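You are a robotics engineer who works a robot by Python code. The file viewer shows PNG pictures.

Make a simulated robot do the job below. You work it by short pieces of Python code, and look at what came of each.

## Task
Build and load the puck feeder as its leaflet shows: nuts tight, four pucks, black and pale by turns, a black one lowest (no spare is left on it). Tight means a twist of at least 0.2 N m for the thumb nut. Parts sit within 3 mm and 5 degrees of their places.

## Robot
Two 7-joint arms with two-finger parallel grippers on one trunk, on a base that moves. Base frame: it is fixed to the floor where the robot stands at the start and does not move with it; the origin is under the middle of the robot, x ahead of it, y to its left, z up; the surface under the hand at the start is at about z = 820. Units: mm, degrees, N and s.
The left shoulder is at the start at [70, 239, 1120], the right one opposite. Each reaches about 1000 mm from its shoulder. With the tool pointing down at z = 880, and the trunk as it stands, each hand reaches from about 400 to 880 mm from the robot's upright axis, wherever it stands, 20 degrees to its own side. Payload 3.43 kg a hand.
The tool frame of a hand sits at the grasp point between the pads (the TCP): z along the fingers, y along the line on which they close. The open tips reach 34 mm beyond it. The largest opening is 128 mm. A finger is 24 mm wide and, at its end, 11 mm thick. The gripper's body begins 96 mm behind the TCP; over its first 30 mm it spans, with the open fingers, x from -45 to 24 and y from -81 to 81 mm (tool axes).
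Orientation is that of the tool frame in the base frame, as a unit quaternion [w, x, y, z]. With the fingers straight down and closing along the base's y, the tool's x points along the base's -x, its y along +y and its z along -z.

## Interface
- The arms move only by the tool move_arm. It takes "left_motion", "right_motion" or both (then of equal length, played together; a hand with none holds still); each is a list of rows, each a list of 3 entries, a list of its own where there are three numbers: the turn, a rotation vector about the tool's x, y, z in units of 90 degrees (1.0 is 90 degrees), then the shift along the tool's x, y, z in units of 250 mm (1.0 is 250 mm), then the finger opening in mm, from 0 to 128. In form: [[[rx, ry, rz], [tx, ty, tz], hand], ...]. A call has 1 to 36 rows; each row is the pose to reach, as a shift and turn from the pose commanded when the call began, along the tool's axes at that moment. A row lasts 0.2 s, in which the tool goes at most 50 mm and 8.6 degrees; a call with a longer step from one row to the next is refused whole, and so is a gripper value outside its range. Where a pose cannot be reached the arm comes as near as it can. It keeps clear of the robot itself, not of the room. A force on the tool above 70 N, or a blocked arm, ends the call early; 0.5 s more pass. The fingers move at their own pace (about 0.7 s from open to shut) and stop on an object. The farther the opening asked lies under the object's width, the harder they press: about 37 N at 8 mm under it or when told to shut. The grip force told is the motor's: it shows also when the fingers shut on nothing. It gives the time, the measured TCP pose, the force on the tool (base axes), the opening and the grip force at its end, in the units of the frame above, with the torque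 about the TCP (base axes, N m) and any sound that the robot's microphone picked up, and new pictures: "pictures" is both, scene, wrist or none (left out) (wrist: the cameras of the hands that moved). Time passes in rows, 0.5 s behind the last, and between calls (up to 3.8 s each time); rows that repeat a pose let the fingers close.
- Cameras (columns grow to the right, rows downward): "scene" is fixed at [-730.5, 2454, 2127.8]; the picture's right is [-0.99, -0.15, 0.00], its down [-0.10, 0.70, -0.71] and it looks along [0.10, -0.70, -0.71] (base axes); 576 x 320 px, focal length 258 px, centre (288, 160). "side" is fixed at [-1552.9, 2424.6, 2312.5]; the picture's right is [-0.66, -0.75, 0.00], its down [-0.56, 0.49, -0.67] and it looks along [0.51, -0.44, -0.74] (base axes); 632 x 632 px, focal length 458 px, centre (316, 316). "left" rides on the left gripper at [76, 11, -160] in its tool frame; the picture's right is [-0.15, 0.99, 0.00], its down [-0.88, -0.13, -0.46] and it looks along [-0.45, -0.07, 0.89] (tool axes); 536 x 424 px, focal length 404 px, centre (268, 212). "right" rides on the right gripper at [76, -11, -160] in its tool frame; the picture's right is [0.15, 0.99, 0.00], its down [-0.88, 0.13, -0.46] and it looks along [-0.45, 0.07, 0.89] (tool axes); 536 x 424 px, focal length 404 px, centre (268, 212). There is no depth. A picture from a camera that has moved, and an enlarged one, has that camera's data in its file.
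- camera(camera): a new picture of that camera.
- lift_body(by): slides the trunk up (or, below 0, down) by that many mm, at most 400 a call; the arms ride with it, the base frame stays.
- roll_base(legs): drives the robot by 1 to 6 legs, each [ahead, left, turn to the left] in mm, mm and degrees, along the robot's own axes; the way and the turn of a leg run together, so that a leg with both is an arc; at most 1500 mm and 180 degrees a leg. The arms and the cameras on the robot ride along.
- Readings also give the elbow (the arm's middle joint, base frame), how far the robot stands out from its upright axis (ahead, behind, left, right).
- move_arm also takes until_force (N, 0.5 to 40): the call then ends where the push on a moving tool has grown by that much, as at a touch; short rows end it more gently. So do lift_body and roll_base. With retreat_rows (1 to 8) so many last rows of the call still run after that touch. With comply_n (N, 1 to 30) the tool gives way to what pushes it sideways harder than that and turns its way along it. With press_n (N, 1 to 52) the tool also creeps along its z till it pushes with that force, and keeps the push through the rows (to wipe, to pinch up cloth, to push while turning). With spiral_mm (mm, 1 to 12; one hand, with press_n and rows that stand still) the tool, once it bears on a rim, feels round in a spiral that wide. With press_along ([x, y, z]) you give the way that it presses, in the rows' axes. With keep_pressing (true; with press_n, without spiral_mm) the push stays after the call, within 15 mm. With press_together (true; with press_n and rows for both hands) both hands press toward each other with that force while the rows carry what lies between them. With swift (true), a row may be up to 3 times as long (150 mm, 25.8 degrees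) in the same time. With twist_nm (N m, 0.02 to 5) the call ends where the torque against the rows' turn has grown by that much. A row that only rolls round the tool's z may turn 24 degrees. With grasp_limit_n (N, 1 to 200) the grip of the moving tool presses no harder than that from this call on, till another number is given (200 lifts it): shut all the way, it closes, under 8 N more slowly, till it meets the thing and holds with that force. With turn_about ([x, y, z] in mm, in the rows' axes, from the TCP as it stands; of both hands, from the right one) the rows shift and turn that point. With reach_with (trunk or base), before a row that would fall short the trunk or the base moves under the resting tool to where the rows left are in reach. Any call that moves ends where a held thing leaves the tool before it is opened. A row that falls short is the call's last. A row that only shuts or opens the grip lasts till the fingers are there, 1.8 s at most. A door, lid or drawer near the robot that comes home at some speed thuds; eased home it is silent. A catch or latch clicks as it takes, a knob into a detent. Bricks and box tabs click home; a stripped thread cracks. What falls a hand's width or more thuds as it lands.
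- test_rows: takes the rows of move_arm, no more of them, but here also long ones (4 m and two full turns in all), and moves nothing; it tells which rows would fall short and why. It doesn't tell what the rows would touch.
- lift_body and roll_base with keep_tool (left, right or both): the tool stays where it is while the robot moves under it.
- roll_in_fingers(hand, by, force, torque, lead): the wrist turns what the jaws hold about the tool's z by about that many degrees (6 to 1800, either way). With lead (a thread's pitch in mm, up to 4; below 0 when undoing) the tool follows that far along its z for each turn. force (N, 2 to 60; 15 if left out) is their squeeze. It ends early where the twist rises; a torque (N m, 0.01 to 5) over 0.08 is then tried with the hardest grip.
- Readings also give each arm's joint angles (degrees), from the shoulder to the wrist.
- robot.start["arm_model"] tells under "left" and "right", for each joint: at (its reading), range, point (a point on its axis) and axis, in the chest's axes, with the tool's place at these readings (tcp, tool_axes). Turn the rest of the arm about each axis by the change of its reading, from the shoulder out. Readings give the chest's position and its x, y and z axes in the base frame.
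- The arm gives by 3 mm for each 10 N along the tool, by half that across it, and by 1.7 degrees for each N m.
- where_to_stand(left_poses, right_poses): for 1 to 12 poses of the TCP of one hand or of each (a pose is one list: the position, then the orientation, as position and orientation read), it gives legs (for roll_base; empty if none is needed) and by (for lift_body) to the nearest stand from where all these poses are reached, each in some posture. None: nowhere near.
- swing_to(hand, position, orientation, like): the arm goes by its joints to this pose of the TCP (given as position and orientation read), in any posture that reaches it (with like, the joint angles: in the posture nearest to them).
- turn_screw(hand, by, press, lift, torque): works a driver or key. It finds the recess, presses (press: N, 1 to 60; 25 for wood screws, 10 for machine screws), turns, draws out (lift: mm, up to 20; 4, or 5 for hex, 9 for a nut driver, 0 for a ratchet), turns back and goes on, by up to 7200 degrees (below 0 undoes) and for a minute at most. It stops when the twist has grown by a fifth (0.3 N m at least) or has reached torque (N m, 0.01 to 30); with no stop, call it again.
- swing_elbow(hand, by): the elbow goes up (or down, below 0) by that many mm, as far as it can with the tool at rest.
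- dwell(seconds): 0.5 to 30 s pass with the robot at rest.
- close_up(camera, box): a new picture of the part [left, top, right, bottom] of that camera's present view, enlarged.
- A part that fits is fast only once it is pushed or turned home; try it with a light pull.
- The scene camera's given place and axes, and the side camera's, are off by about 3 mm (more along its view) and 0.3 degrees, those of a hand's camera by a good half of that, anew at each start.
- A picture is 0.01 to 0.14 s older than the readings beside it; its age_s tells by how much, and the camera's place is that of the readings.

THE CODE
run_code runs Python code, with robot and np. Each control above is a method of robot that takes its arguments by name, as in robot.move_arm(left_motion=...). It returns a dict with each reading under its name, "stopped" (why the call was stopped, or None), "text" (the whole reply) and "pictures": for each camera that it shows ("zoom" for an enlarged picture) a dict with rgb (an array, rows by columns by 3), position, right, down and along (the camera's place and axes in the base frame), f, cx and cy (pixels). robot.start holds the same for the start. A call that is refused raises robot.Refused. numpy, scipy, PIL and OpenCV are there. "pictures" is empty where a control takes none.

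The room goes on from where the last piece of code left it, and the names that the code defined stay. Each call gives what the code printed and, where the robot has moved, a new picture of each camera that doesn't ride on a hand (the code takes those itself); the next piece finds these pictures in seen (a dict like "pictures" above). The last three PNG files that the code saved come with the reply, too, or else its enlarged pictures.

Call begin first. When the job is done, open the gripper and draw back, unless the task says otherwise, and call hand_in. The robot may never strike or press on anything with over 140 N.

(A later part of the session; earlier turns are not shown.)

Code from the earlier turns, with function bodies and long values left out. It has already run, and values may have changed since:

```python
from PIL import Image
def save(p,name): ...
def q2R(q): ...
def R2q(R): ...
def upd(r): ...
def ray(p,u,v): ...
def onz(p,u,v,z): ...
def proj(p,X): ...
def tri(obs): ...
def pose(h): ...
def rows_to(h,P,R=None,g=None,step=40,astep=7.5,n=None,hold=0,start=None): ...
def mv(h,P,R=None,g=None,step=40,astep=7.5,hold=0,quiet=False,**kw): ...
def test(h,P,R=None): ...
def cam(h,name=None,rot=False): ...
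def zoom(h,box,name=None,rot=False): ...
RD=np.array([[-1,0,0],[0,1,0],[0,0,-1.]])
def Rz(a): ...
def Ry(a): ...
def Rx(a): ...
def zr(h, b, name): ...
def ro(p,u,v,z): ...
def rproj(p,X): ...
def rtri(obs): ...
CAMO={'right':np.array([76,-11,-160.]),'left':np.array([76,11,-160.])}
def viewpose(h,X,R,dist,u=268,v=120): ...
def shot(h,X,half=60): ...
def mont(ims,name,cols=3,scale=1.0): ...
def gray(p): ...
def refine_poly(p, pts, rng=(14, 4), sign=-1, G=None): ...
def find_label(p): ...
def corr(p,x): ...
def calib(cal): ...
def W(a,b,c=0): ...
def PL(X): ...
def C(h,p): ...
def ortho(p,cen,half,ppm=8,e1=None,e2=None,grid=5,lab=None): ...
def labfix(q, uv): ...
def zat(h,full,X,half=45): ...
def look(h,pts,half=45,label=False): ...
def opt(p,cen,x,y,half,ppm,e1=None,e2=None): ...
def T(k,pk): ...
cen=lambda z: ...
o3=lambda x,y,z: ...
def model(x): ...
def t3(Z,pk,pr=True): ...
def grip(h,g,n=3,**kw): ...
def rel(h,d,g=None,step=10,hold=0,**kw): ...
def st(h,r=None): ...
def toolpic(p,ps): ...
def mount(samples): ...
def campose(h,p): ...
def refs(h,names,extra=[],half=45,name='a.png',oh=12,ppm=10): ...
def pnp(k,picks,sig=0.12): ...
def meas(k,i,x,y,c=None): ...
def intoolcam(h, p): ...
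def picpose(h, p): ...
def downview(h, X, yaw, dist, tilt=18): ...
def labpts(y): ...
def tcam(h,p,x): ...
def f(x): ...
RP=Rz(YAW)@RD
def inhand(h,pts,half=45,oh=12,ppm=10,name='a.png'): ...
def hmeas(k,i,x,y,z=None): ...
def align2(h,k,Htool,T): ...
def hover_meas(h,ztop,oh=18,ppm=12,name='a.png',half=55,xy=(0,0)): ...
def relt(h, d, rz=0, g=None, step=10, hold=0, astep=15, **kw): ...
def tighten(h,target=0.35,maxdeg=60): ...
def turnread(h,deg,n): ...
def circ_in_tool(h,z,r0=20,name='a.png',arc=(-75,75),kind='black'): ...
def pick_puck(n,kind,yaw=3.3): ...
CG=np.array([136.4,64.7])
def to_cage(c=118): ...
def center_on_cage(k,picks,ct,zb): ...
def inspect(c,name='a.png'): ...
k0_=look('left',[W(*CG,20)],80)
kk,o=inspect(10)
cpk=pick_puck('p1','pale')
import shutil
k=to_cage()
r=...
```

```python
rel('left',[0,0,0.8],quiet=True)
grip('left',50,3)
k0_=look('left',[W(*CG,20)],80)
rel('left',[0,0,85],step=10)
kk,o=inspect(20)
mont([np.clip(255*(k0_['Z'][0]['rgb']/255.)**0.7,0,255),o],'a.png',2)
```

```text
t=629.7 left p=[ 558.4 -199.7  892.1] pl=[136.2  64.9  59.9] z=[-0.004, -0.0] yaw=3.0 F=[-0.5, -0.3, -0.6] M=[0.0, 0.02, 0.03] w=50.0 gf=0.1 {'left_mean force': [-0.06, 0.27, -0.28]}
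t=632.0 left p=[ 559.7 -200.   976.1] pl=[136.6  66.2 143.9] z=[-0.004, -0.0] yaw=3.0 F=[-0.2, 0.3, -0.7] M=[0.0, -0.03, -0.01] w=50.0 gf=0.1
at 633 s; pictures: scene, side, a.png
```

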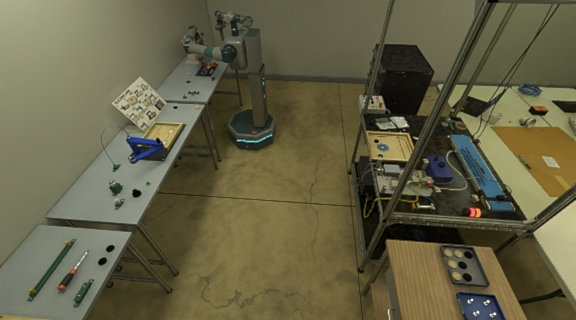

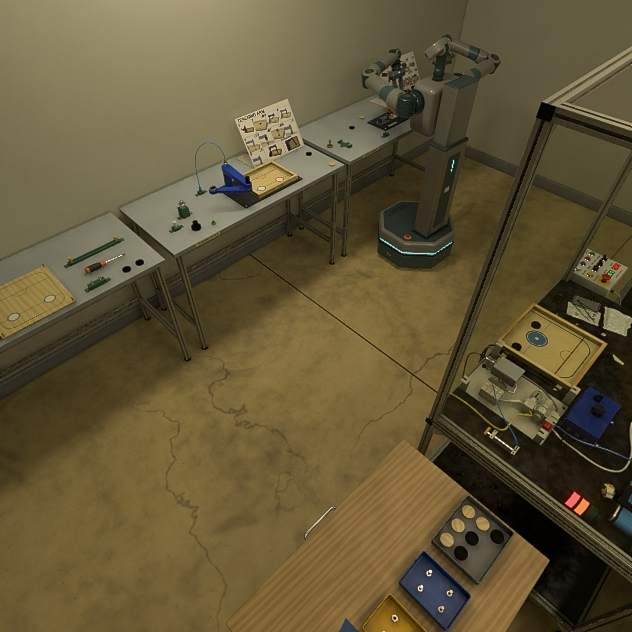

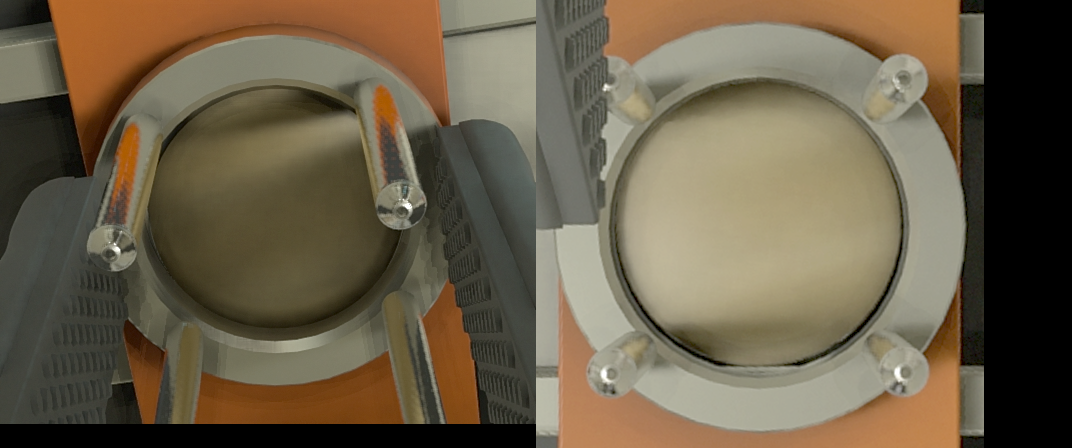

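```python
cpk=pick_puck('b1','black')
shutil.copy('a.png','c.png')
k=to_cage()
```

```text
t=637.3 left p=[646.2 175.6 875. ] pl=[-233.4  174.    42.8] z=[0.002, 0.004] yaw=3.3 F=[-0.6, 1.1, -0.2] M=[0.01, 0.02, 0.02] w=56.0 gf=0.1 {'left_mean force': [0.07, -0.12, -0.51]}
centre in tool [ 0.77 -1.57 44.5 ] r 20.01 rms 0.03
t=638.6 left p=[646.1 172.3 859. ] pl=[-230.1  173.8   26.8] z=[0.004, 0.004] yaw=3.3 F=[0.5, -0.2, -0.3] M=[-0.01, -0.03, -0.06] w=56.0 gf=0.1 {'left_mean force': [0.15, 0.1, 0.16]}
t=640.4 left p=[646.  172.2 859. ] pl=[-230.   173.7   26.8] z=[-0.0, 0.006] yaw=3.3 F=[-0.2, 0.0, 2.2] M=[0.03, 0.01, -0.01] w=39.8 gf=12.2 {'left_mean force': [-0.01, 0.18, 0.68]}
t=641.7 left p=[646.5 173.5 889. ] pl=[-231.3  174.2   56.8] z=[-0.002, 0.004] yaw=3.4 F=[0.1, -0.7, -0.3] M=[0.01, -0.01, -0.02] w=39.8 gf=12.3
centre in tool [ 0.06  0.08 28.5 ] r 20.01 rms 0.03
t=647.3 left p=[ 556.9 -200.2  951.8] pl=[136.7  63.4 119.6] z=[0.002, 0.0] yaw=3.4 F=[-0.6, 0.7, -0.4] M=[0.01, -0.01, 0.0] w=39.8 gf=12.5 {'left_mean force': [-0.14, -0.16, -0.74]}
at 647 s; pictures: scene, side, c.png, a.png, b.png
```

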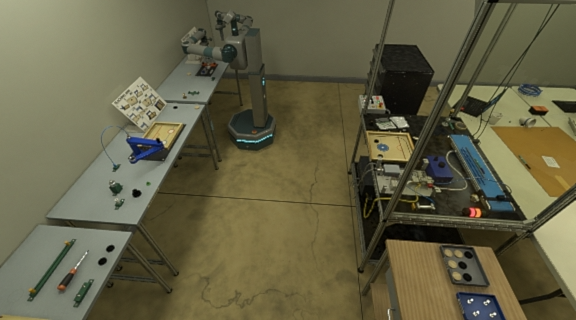

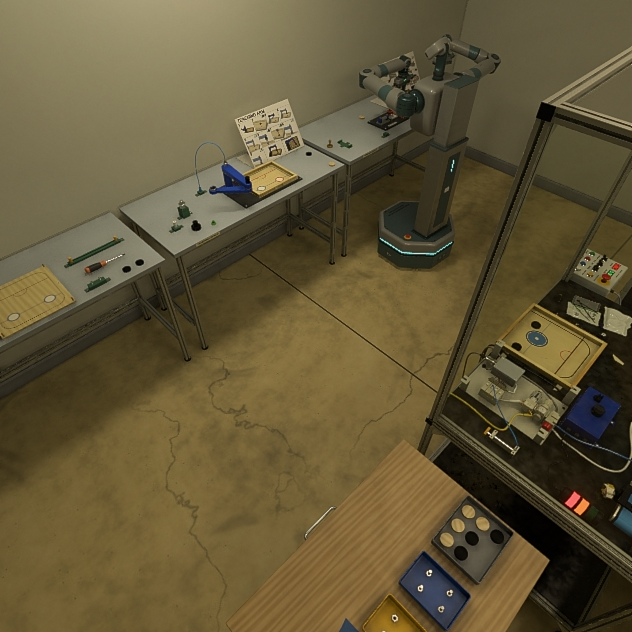

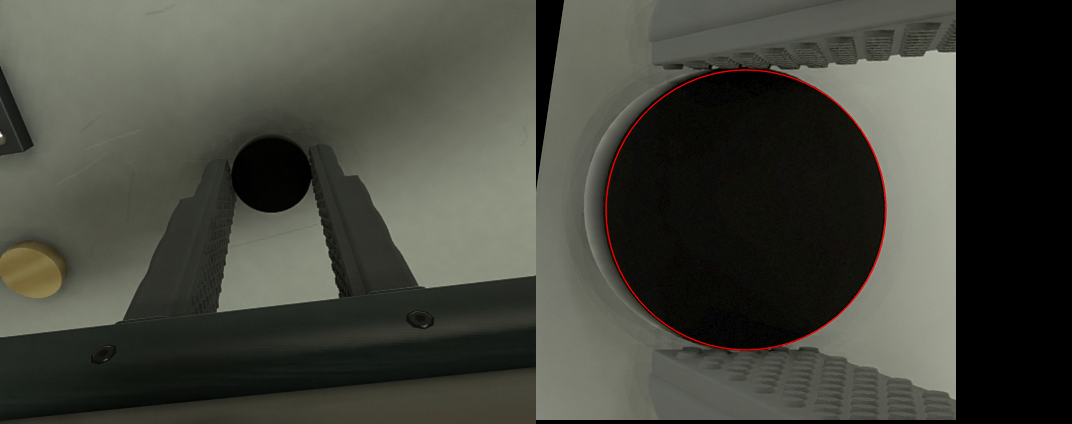

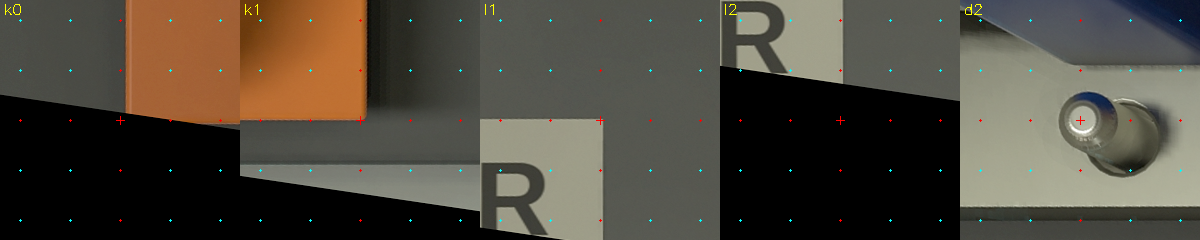

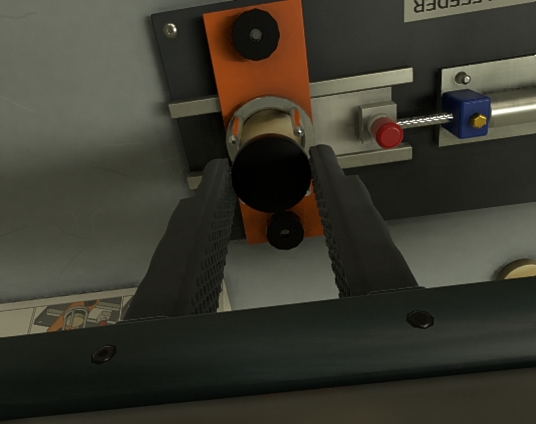

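```python
nb_=center_on_cage(k,{1:(126.5,120),2:(123,119),4:(122.5,119)},cpk,39)
r=rel('left',[0,0,-45],step=3,until_force=2.5)
if not r['stopped']: r=rel('left',[0,0,-18],step=1.2,until_force=2.5)
save(cam('left'),'b.png')
```

```text
fix [ 0.38 -0.3   0.51  0.01  0.02  0.01] res [ 0.06  0.   -0.04 -0.04 -0.01  0.03]
part [135.69  63.1   80.75] [   0.25    0.06 -100.  ] 3.291665951460811
t=647.9 left p=[ 558.1 -200.7  951.4] pl=[137.2  64.6 119.2] z=[0.0, 0.0] yaw=3.4 F=[0.1, -0.4, 1.3] M=[-0.01, -0.01, 0.02] w=39.8 gf=12.2
t=651.6 left p=[ 559.6 -201.   906.5] pl=[137.6  66.1  74.3] z=[0.0, 0.0] yaw=3.4 F=[0.0, -0.3, -0.1] M=[0.03, -0.03, 0.02] w=39.8 gf=12.2
t=655.4 left p=[ 558.  -199.8  891.5] pl=[136.3  64.5  59.3] z=[0.002, 0.002] yaw=3.4 F=[0.6, 0.0, 1.1] M=[0.05, -0.02, 0.03] w=39.8 gf=12.2 STOP:stopped in row 16 (left hand): the force on the tool changed by as much as was asked; the commanded pose now lies on the row's line, as far along as the tool got
at 655 s; pictures: scene, side, b.png
```

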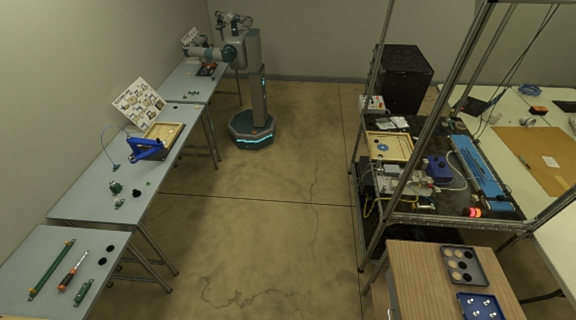

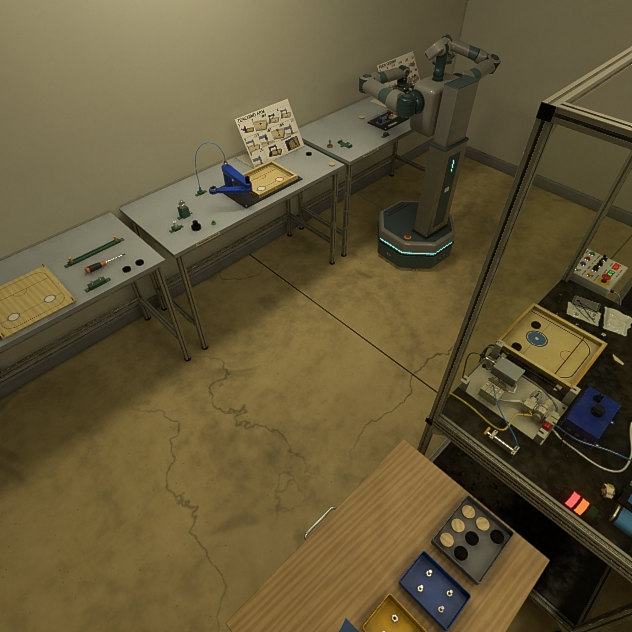

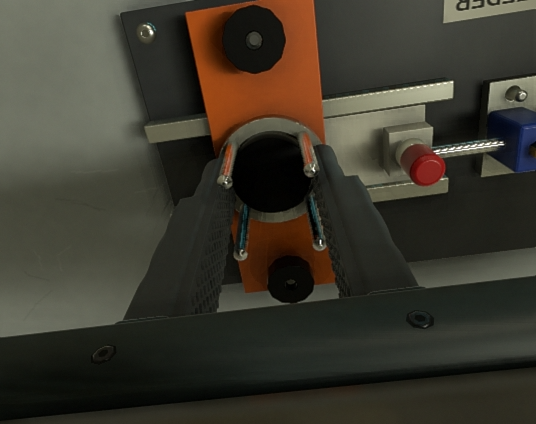

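```python
rel('left',[0,0,0.6],quiet=True)
grip('left',50,3)
k0_=look('left',[W(*CG,25)],80)
rel('left',[0,0,90],step=10)
cpk=pick_puck('p2','pale')
mont([np.clip(255*(k0_['Z'][0]['rgb']/255.)**0.6,0,255),np.array(Image.open('a.png'))[:, 536:]],'c.png',2)
k=to_cage()
```

```text
t=656.7 left p=[ 557.8 -199.9  891.6] pl=[136.4  64.3  59.4] z=[-0.0, 0.002] yaw=3.4 F=[-0.3, -0.6, 0.6] M=[-0.01, 0.01, 0.02] w=50.0 gf=0.0 {'left_mean force': [-0.06, 0.12, 0.29]}
t=659.2 left p=[ 557.4 -200.5  982.5] pl=[137.   63.9 150.3] z=[-0.0, 0.002] yaw=3.3 F=[1.1, -0.4, 0.1] M=[0.02, -0.04, 0.0] w=50.0 gf=0.0
t=662.8 left p=[713.3   7.8 876.4] pl=[-62.1 231.4  44.2] z=[0.0, -0.004] yaw=3.3 F=[0.3, -0.4, 0.4] M=[0.01, 0.01, 0.05] w=56.1 gf=0.2 {'left_mean force': [-0.12, -0.13, -0.11]}
centre in tool [ 0.18  1.03 45.9 ] r 20.21 rms 0.06
t=664.1 left p=[714.5   7.3 857.3] pl=[-61.5 232.6  25.1] z=[0.0, -0.004] yaw=3.3 F=[0.6, -0.7, -0.2] M=[-0.02, -0.02, -0.01] w=56.1 gf=0.0 {'left_mean force': [0.01, -0.13, -0.46]}
t=665.9 left p=[712.3   7.8 857.9] pl=[-62.1 230.5  25.7] z=[0.002, -0.002] yaw=3.3 F=[-0.2, 1.0, 0.5] M=[0.03, 0.03, 0.0] w=39.8 gf=12.8 {'left_mean force': [-0.16, 0.09, 0.27]}
t=667.2 left p=[712.5   7.9 887.6] pl=[-62.2 230.7  55.4] z=[0.004, -0.002] yaw=3.3 F=[0.0, -0.3, 0.0] M=[0.02, 0.0, 0.04] w=39.8 gf=12.0
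centre in tool [ 0.1   0.09 27.4 ] r 20.01 rms 0.04
t=671.9 left p=[ 557.7 -199.7  952.1] pl=[136.2  64.2 119.9] z=[0.006, 0.004] yaw=3.3 F=[-0.4, -0.1, -0.9] M=[0.01, -0.03, -0.01] w=39.8 gf=12.4 {'left_mean force': [0.61, 0.37, -0.69]}
at 672 s; pictures: scene, side, c.png, a.png, b.png
```

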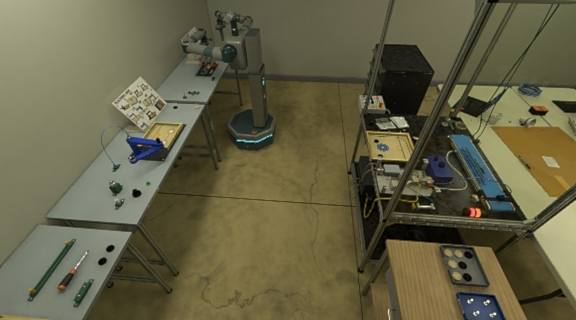

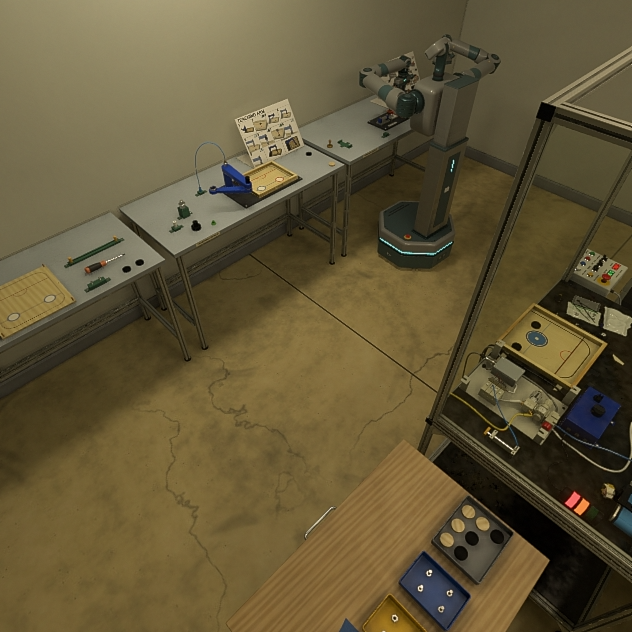

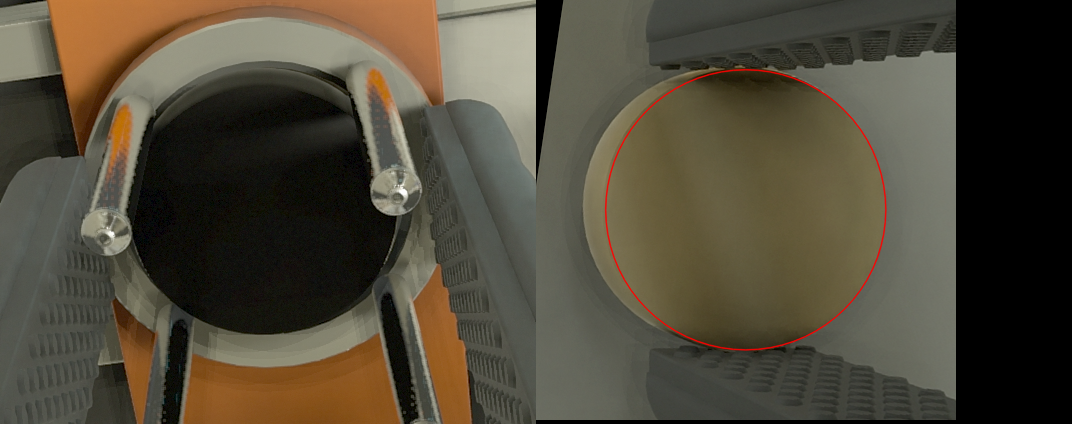

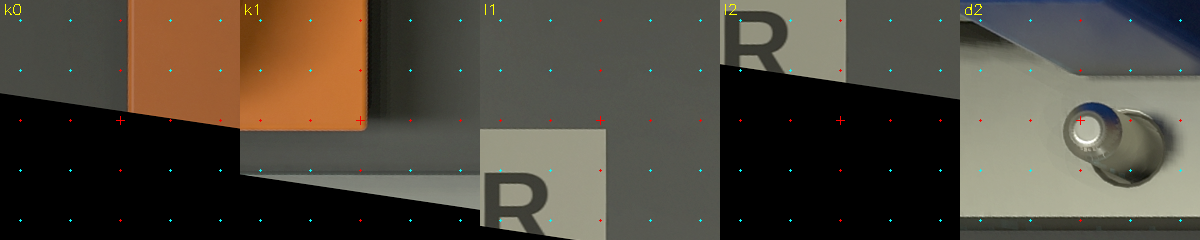

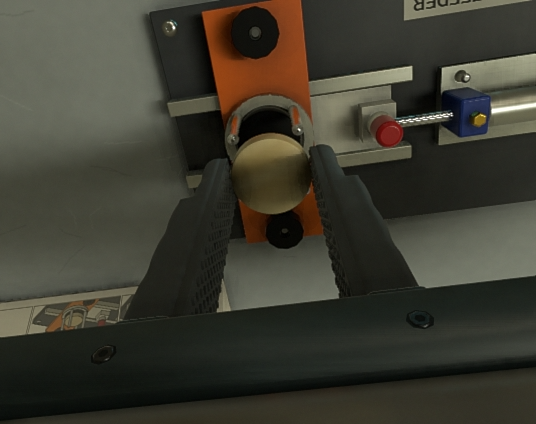

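```python
nb_=center_on_cage(k,{1:(127,130.5),2:(126,129),4:(126.5,129)},cpk,38)
r=rel('left',[0,0,-42],step=3,until_force=2.5)
if not r['stopped']: r=rel('left',[0,0,-14],step=1.2,until_force=2.5)
save(cam('left'),'b.png')
```

```text
fix [ 0.54  0.44  0.49 -0.06  0.06 -0.01] res [ 0.04  0.04 -0.02 -0.03  0.    0.01]
part [135.84  64.    81.  ] [   0.54    0.63 -100.  ] 3.332555532353203
t=672.7 left p=[ 559.  -199.2  952.2] pl=[135.8  65.6 120. ] z=[0.006, 0.004] yaw=3.3 F=[-0.1, 0.1, -0.1] M=[0.01, -0.02, 0.01] w=39.8 gf=12.4
t=676.0 left p=[ 558.5 -199.1  909.4] pl=[135.7  65.1  77.2] z=[0.006, 0.004] yaw=3.3 F=[-0.9, -0.3, 0.1] M=[0.03, -0.01, 0.01] w=39.8 gf=12.8
t=678.6 left p=[ 558.5 -200.9  901. ] pl=[137.4  65.   68.8] z=[0.006, 0.004] yaw=3.3 F=[0.0, 0.2, 1.8] M=[0.0, -0.03, -0.01] w=39.8 gf=12.6 STOP:stopped in row 10 (left hand): the force on the tool changed by as much as was asked; the commanded pose now lies on the row's line, as far along as the tool got
at 679 s; pictures: scene, side, b.png
```

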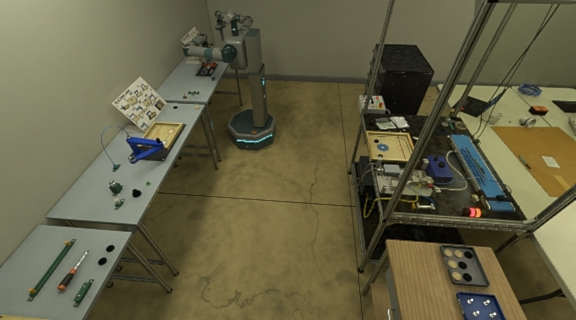

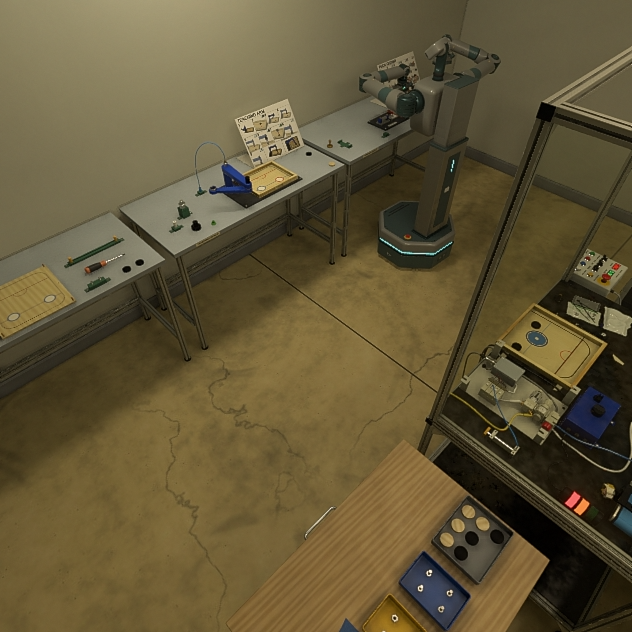

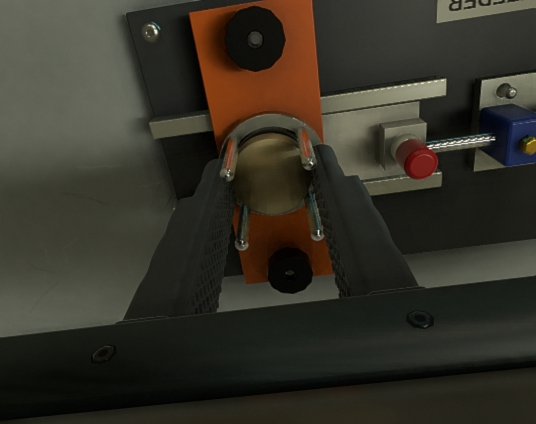

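```python
grip('left',50,3)
rel('left',[0,0,85],step=10,quiet=True)
wt0=np.array([552,468,850.])
mv('left',[540,300,990],RD,g=70,quiet=True)
mv('left',viewpose('left',wt0,RD,290,268,70),RD,hold=2); wa=look('left',[wt0],70)
R=Rz(60)@RD; P=viewpose('left',wt0,R,310,268,240); print(P)
mv('left',P,R,hold=2); wb=look('left',[wt0],70)
mont([wa['Z'][0]['rgb'],wb['Z'][0]['rgb']],'a.png',2)
```

```text
t=679.5 left p=[ 557.1 -201.   899.5] pl=[137.5  63.6  67.3] z=[0.004, 0.006] yaw=3.3 F=[-0.2, -0.7, 0.7] M=[-0.03, 0.04, 0.02] w=50.1 gf=0.1 {'left_mean force': [0.05, 0.27, -0.03]}
t=686.7 left p=[588.6 463.3 975.8] pl=[-523.9  133.   143.6] z=[-0.004, 0.0] yaw=-0.0 F=[0.0, -0.3, -0.6] M=[-0.03, -0.02, -0.02] w=70.1 gf=0.1 {'left_mean force': [0.68, 0.93, 0.02]}
[499.3  403.61 955.52]
t=689.0 left p=[498.9 404.6 957. ] pl=[-470.5   40.1  124.8] z=[0.004, 0.0] yaw=59.7 F=[1.2, -0.3, 0.7] M=[0.02, -0.02, -0.03] w=70.1 gf=0.0 {'left_mean force': [-0.15, 0.21, 0.05]}
at 689 s; pictures: scene, side, a.png
```

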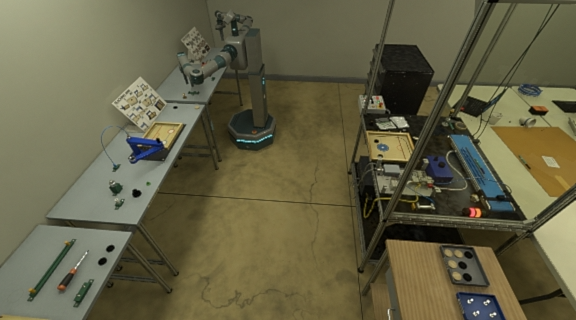

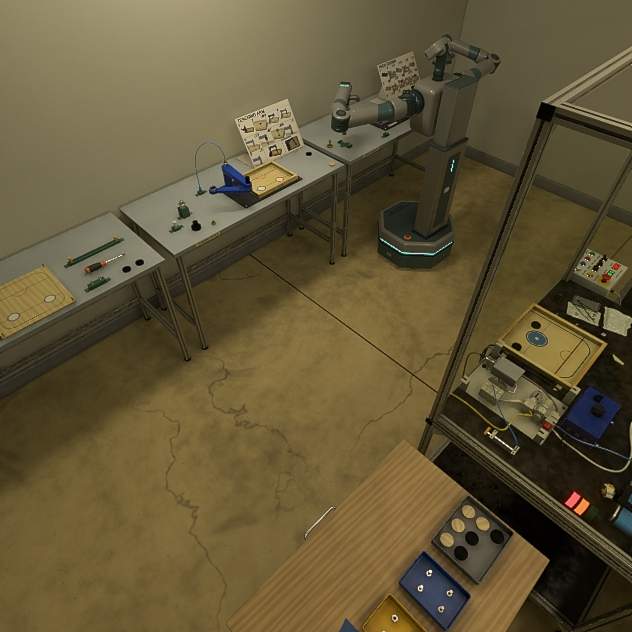

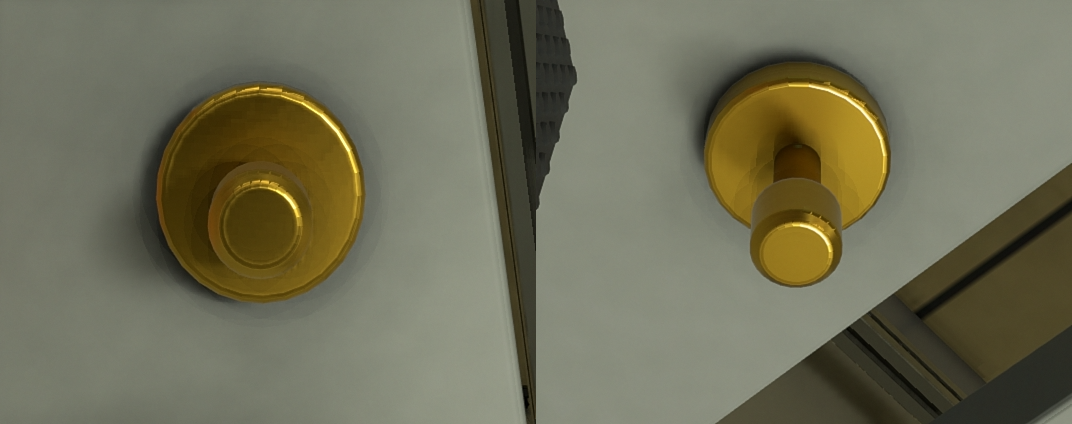

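```python
Zw=[wa['Z'][0],wb['Z'][0]]
wt=t3(Zw,{0:(261,226),1:(797,254)}); wbse=t3(Zw,{0:(261,195),1:(797,160)})
print(np.linalg.norm(onz(Zw[0],157,196,wbse[2])-onz(Zw[0],366,194,wbse[2])),np.linalg.norm(onz(Zw[0],207,225,wt[2]-2)-onz(Zw[0],315,225,wt[2]-2)))
mv('left',[wt[0],wt[1],960],RP,g=40,quiet=True)
mv('left',[wt[0],wt[1],wt[2]+42],RP,step=12,hold=2)
kh=hover_meas('left',wt[2],oh=22,ppm=10,half=70)
```

```text
[551.76 466.44 868.16] [[-0.9, 3.0], [2.5, -0.6]]
[551.86 466.31 831.11] [[-1.2, 3.8], [3.2, -0.8]]
39.53361871578693 18.243827556647073
t=693.0 left p=[552.1 466.2 910.1] pl=[-528.9   96.7   77.9] z=[0.004, 0.002] yaw=3.0 F=[-0.3, 0.8, 0.1] M=[0.0, -0.02, 0.01] w=39.9 gf=0.0 {'left_mean force': [0.78, -0.06, -0.26]}
z in tool 41.90218761663709
at 693 s; pictures: scene, side, a.png
```

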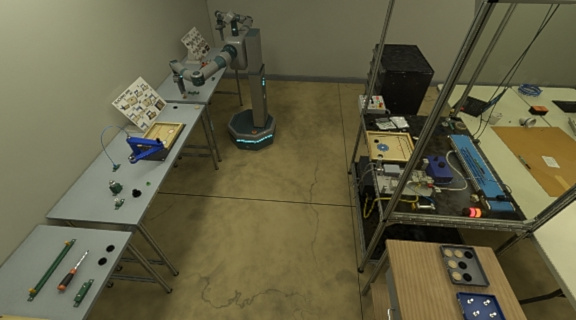

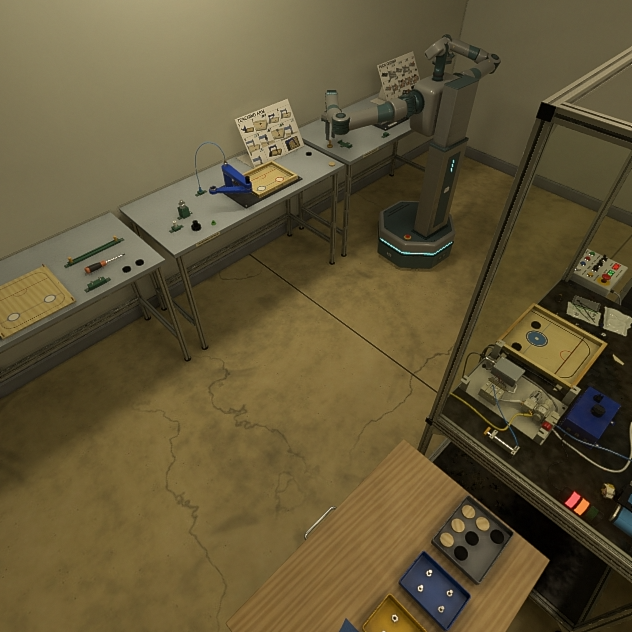

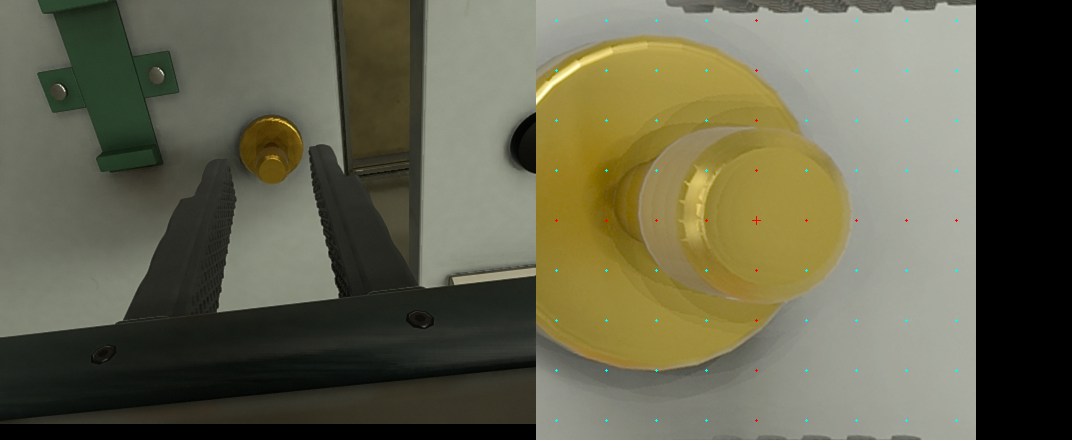

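```python
relt('left',[-1.3,0.4,24],step=6,hold=2)
grip('left',0,4,grasp_limit_n=25)
zg=pose('left')[0][2]
rel('left',[0,0,30],step=8,hold=2)
kh=hover_meas('left',pose('left')[0][2]-(zg-830.5),oh=26,ppm=8,half=75)
```

```text
t=694.5 left p=[552.7 466.  886.1] pl=[-528.7   97.3   53.9] z=[0.004, 0.002] yaw=3.0 F=[0.5, 0.6, 0.2] M=[-0.01, -0.03, -0.01] w=39.9 gf=0.2 {'left_mean force': [0.39, -0.16, -0.15]}
t=696.3 left p=[552.3 466.2 886. ] pl=[-528.9   96.9   53.8] z=[0.002, 0.002] yaw=3.0 F=[-0.1, 0.4, 0.8] M=[-0.01, -0.04, 0.04] w=17.1 gf=21.8 {'left_mean force': [0.11, 0.08, 0.05]}
t=697.9 left p=[551.6 466.5 916. ] pl=[-529.3   96.2   83.8] z=[0.002, 0.002] yaw=3.1 F=[-0.9, 0.2, -1.0] M=[0.03, 0.03, 0.02] w=17.1 gf=21.2 {'left_mean force': [-0.17, 0.36, -1.2]}
z in tool 55.750361720395745
at 698 s; pictures: scene, side, a.png
```

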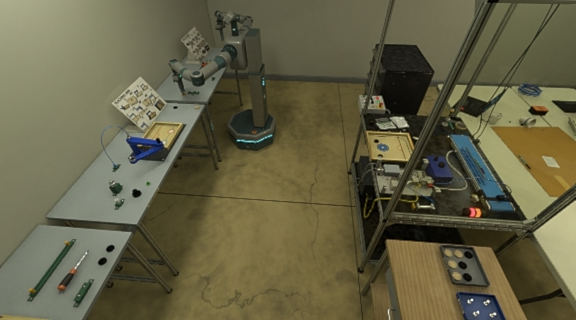

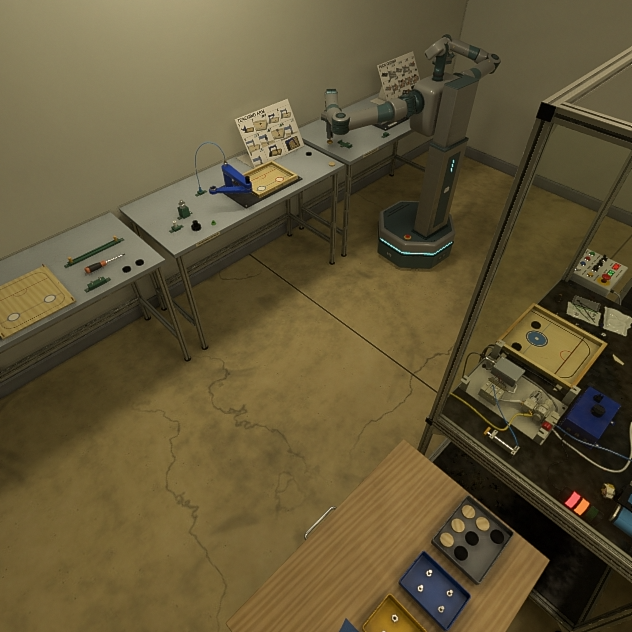

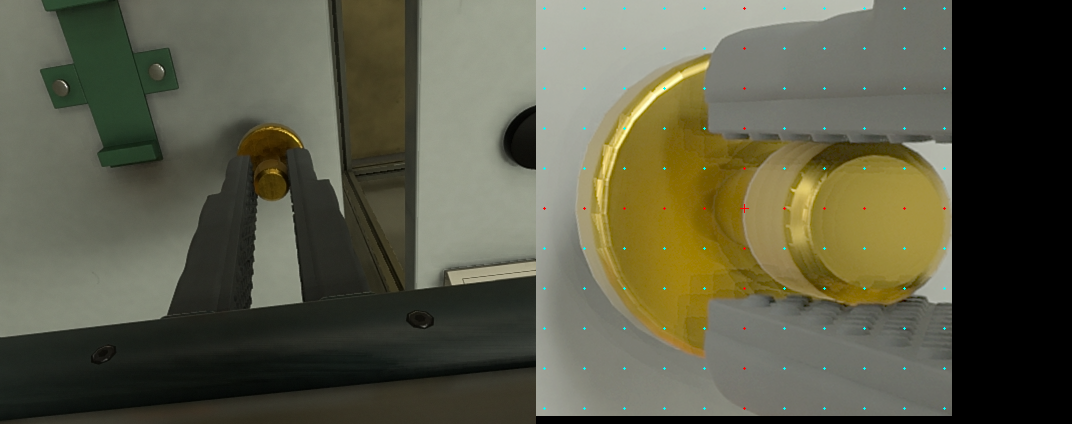

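```python
rel('left',[0,0,100],step=20,quiet=True)
mv('left',W(*CG,185),RP,step=25,quiet=True)
mv('left',W(*CG,146),RP,step=10,hold=2)
k=refs('left',['k0','k1','l1','l2','d2'],[]); save(k['F'],'b.png')
```

```text
t=706.9 left p=[ 557.8 -200.4  977.1] pl=[136.9  64.3 144.9] z=[-0.004, 0.004] yaw=3.1 F=[0.2, 0.3, -0.6] M=[0.0, 0.01, 0.02] w=17.1 gf=21.5 {'left_mean force': [-0.21, -0.17, -1.91]}
at 707 s; pictures: scene, side, a.png, b.png
```

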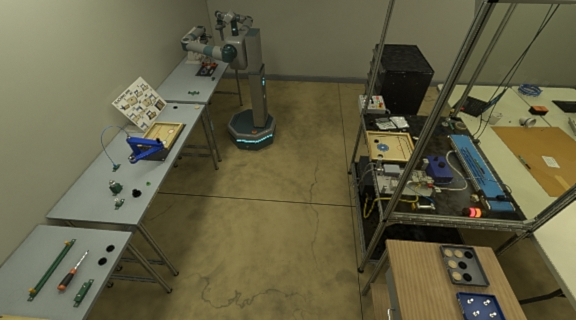

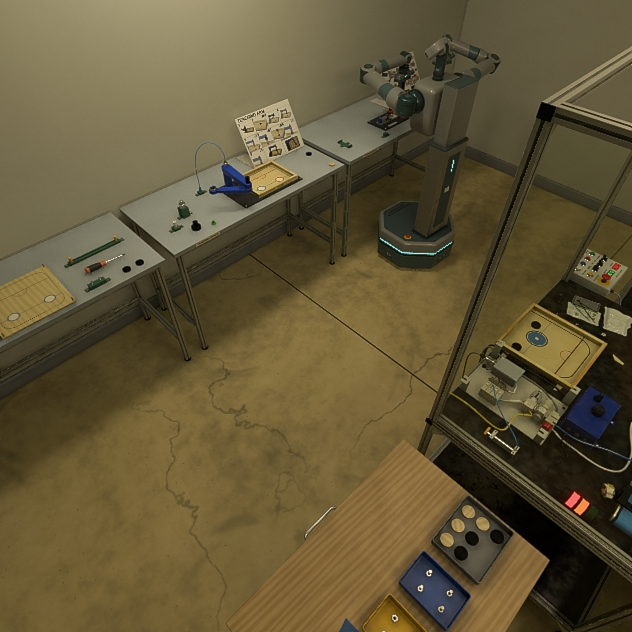

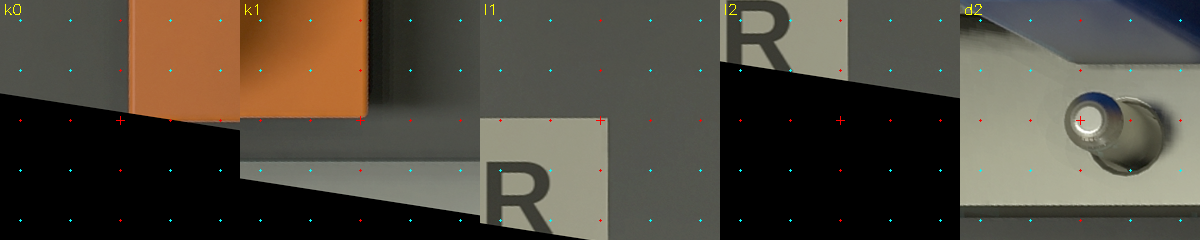

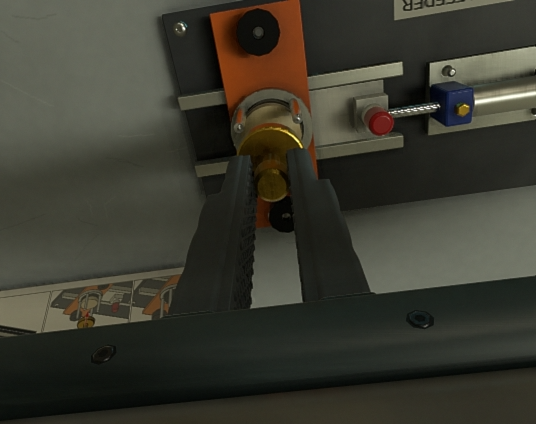

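```python
nb_=center_on_cage(k,{1:(128,118),2:(128,118),4:(128.5,118.5)},[-0.4,0],66)
r=rel('left',[0,0,-30],step=2.5,until_force=3)
if not r['stopped']: r=rel('left',[0,0,-14],step=1.2,until_force=3.5)
save(cam('left'),'b.png')
```

```text
fix [ 0.45 -0.17 -0.11  0.02  0.05  0.03] res [ 0.02 -0.01 -0.02 -0.01  0.02  0.01]
part [137.12  63.75  78.71] [  -0.33    0.25 -100.  ] 2.928056492145301
t=707.4 left p=[ 558.  -200.9  978.8] pl=[137.4  64.5 146.6] z=[-0.004, 0.004] yaw=3.1 F=[-0.2, 0.2, -1.7] M=[-0.03, 0.01, 0.01] w=17.1 gf=21.7
t=710.5 left p=[ 559.1 -200.3  948.2] pl=[136.9  65.6 116. ] z=[-0.004, 0.004] yaw=3.1 F=[0.1, 0.7, -1.1] M=[0.0, 0.0, -0.03] w=17.1 gf=21.3
t=713.1 left p=[ 556.8 -201.6  940.1] pl=[138.1  63.2 107.9] z=[-0.002, 0.004] yaw=3.1 F=[0.6, 0.9, 1.1] M=[0.01, -0.08, 0.0] w=17.1 gf=21.8 STOP:stopped in row 10 (left hand): the force on the tool changed by as much as was asked; the commanded pose now lies on the row's line, as far along as the tool got
at 713 s; pictures: scene, side, b.png
```

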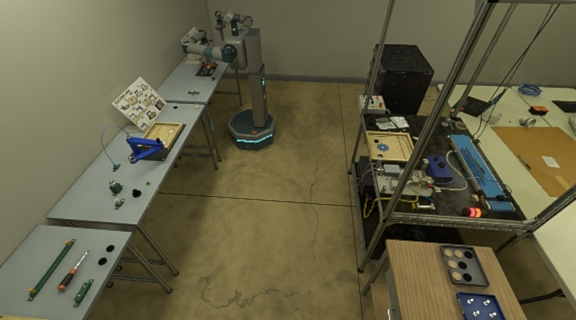

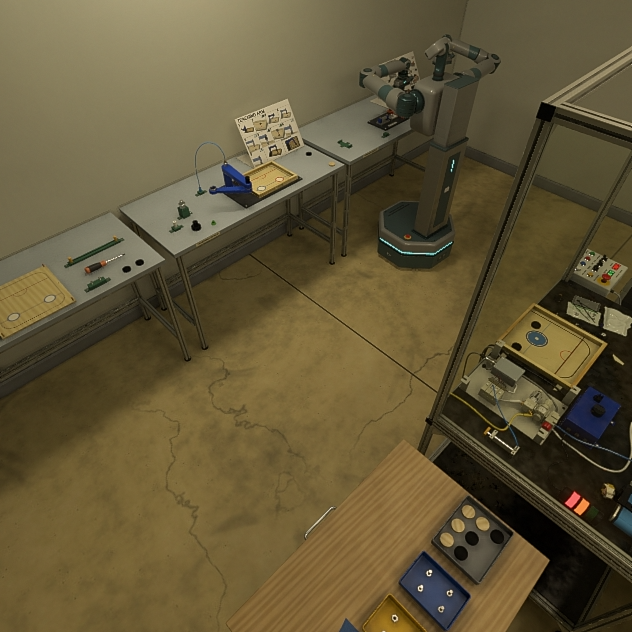

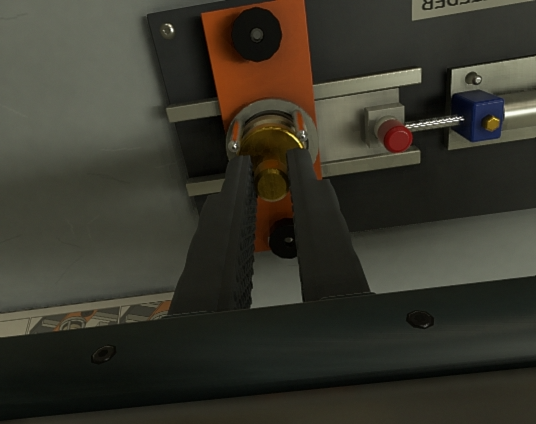

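```python
grip('left',32,3)
rel('left',[0,0,70],step=10,quiet=True)
P,R=downview('left',W(60,60,20),3.3,400)
mv('left',P,R,g=128,hold=2,step=25)
kf=look('left',[W(52,65,10)],190,label=True)
mont([ortho(kf['Z'][0],W(52,65,17),(160,100),3.5,grid=0)],'a.png',1); save(kf['F'],'b.png')
```

```text
t=714.0 left p=[ 558.9 -201.8  940.4] pl=[138.4  65.3 108.2] z=[-0.004, 0.004] yaw=3.1 F=[0.5, -0.1, -0.5] M=[-0.01, 0.01, 0.01] w=31.8 gf=0.2 {'left_mean force': [0.14, 0.21, 0.35]}
t=717.9 left p=[ 573.6 -132.8 1078.6] pl=[ 70.3  83.9 246.4] z=[-0.31, -0.02] yaw=3.1 F=[-0.2, 0.2, -0.3] M=[0.0, 0.03, 0.0] w=127.9 gf=0.1 {'left_mean force': [-0.19, -0.21, 0.47]}
at 718 s; pictures: scene, side, a.png, b.png
```

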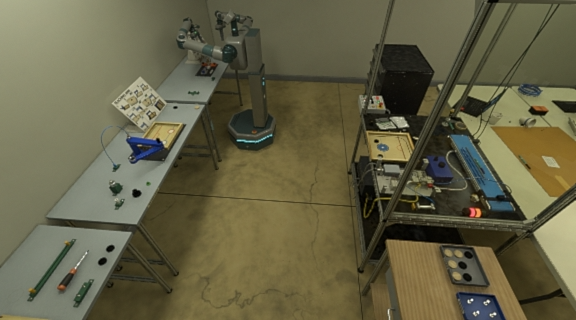

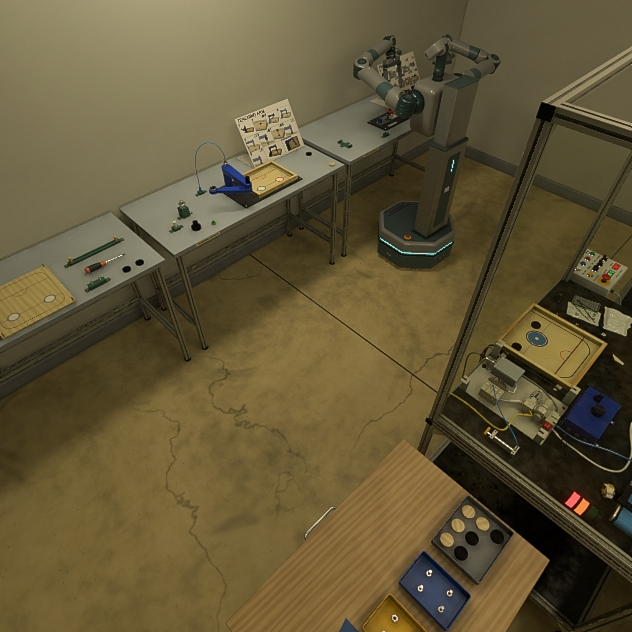

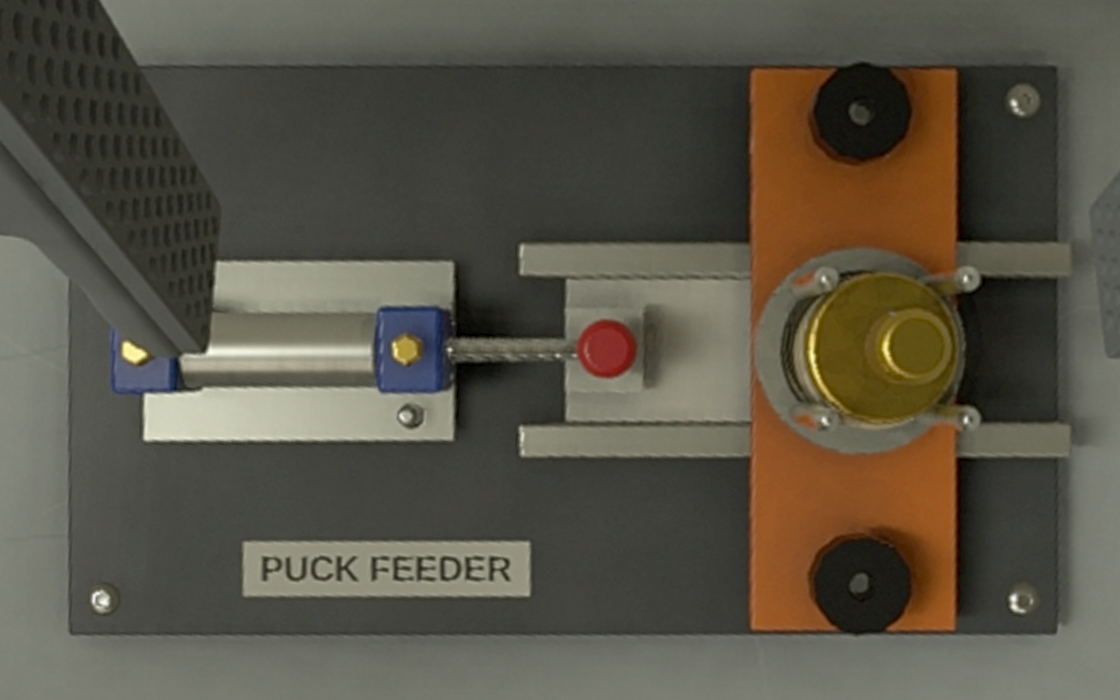

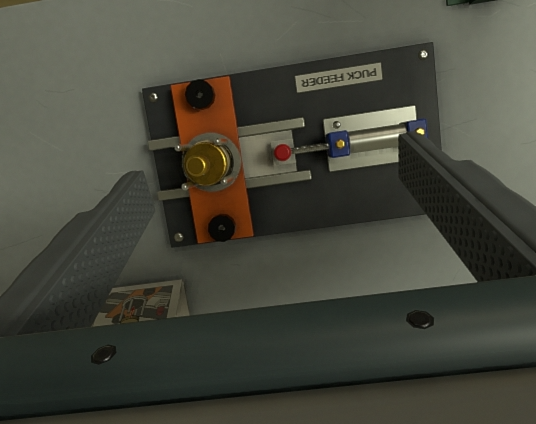

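```python
mv('left',[560,330,1090],RD,quiet=True)
mv('right',[500,-420,1040],Rz(-140)@RD,g=128,quiet=True)
mv('right',[520,-400,1030],Rz(-260)@RD,quiet=True)
Rv=Rz(93)@RD@Ry(-40)
P=viewpose('right',W(135,65,25),Rv,330,268,225); print(P,Rv[:,2],P+Rv@CAMO['right'])
t_=test('right',P,Rv)
```

```text
[ 579.45 -343.01  903.3 ] [-0.03  0.64 -0.77] [ 598.87 -503.28  977.01]
every row is in reach
at 729 s; pictures: scene, side
```

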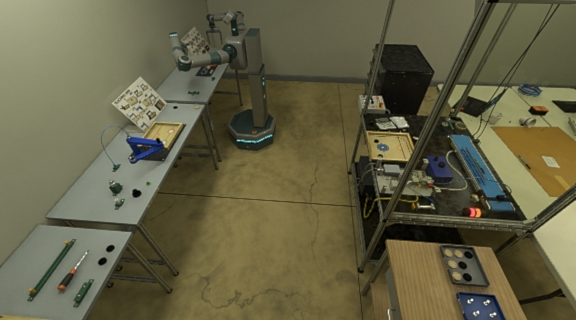

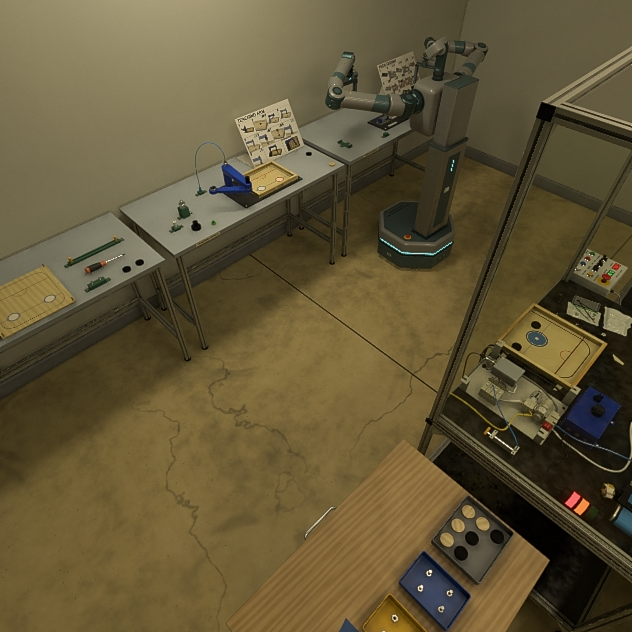

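```python
mv('right',P+[-25,0,0],Rv,step=20,astep=6,hold=2)
ks=look('right',[W(135,65,35)],120)
k2=look('right',[W(135,0,22),W(135,130,22),W(150,65,25)],45)
br=lambda z:np.rot90(np.clip(255*(z['rgb']/255.)**0.65,0,255),2)
mont([br(ks['Z'][0])]+[br(z) for z in k2['Z']],'a.png',2)
```

```text
t=730.7 right p=[ 554.3 -343.   902.6] pl=[279.1  52.7  70.4] z=[-0.033, 0.637] yaw=92.7 F=[-0.2, 0.2, -0.6] M=[0.01, 0.0, -0.03] w=128.0 gf=0.0 {'right_mean force': [0.59, 0.35, 0.06]}
at 731 s; pictures: scene, side, a.png
```

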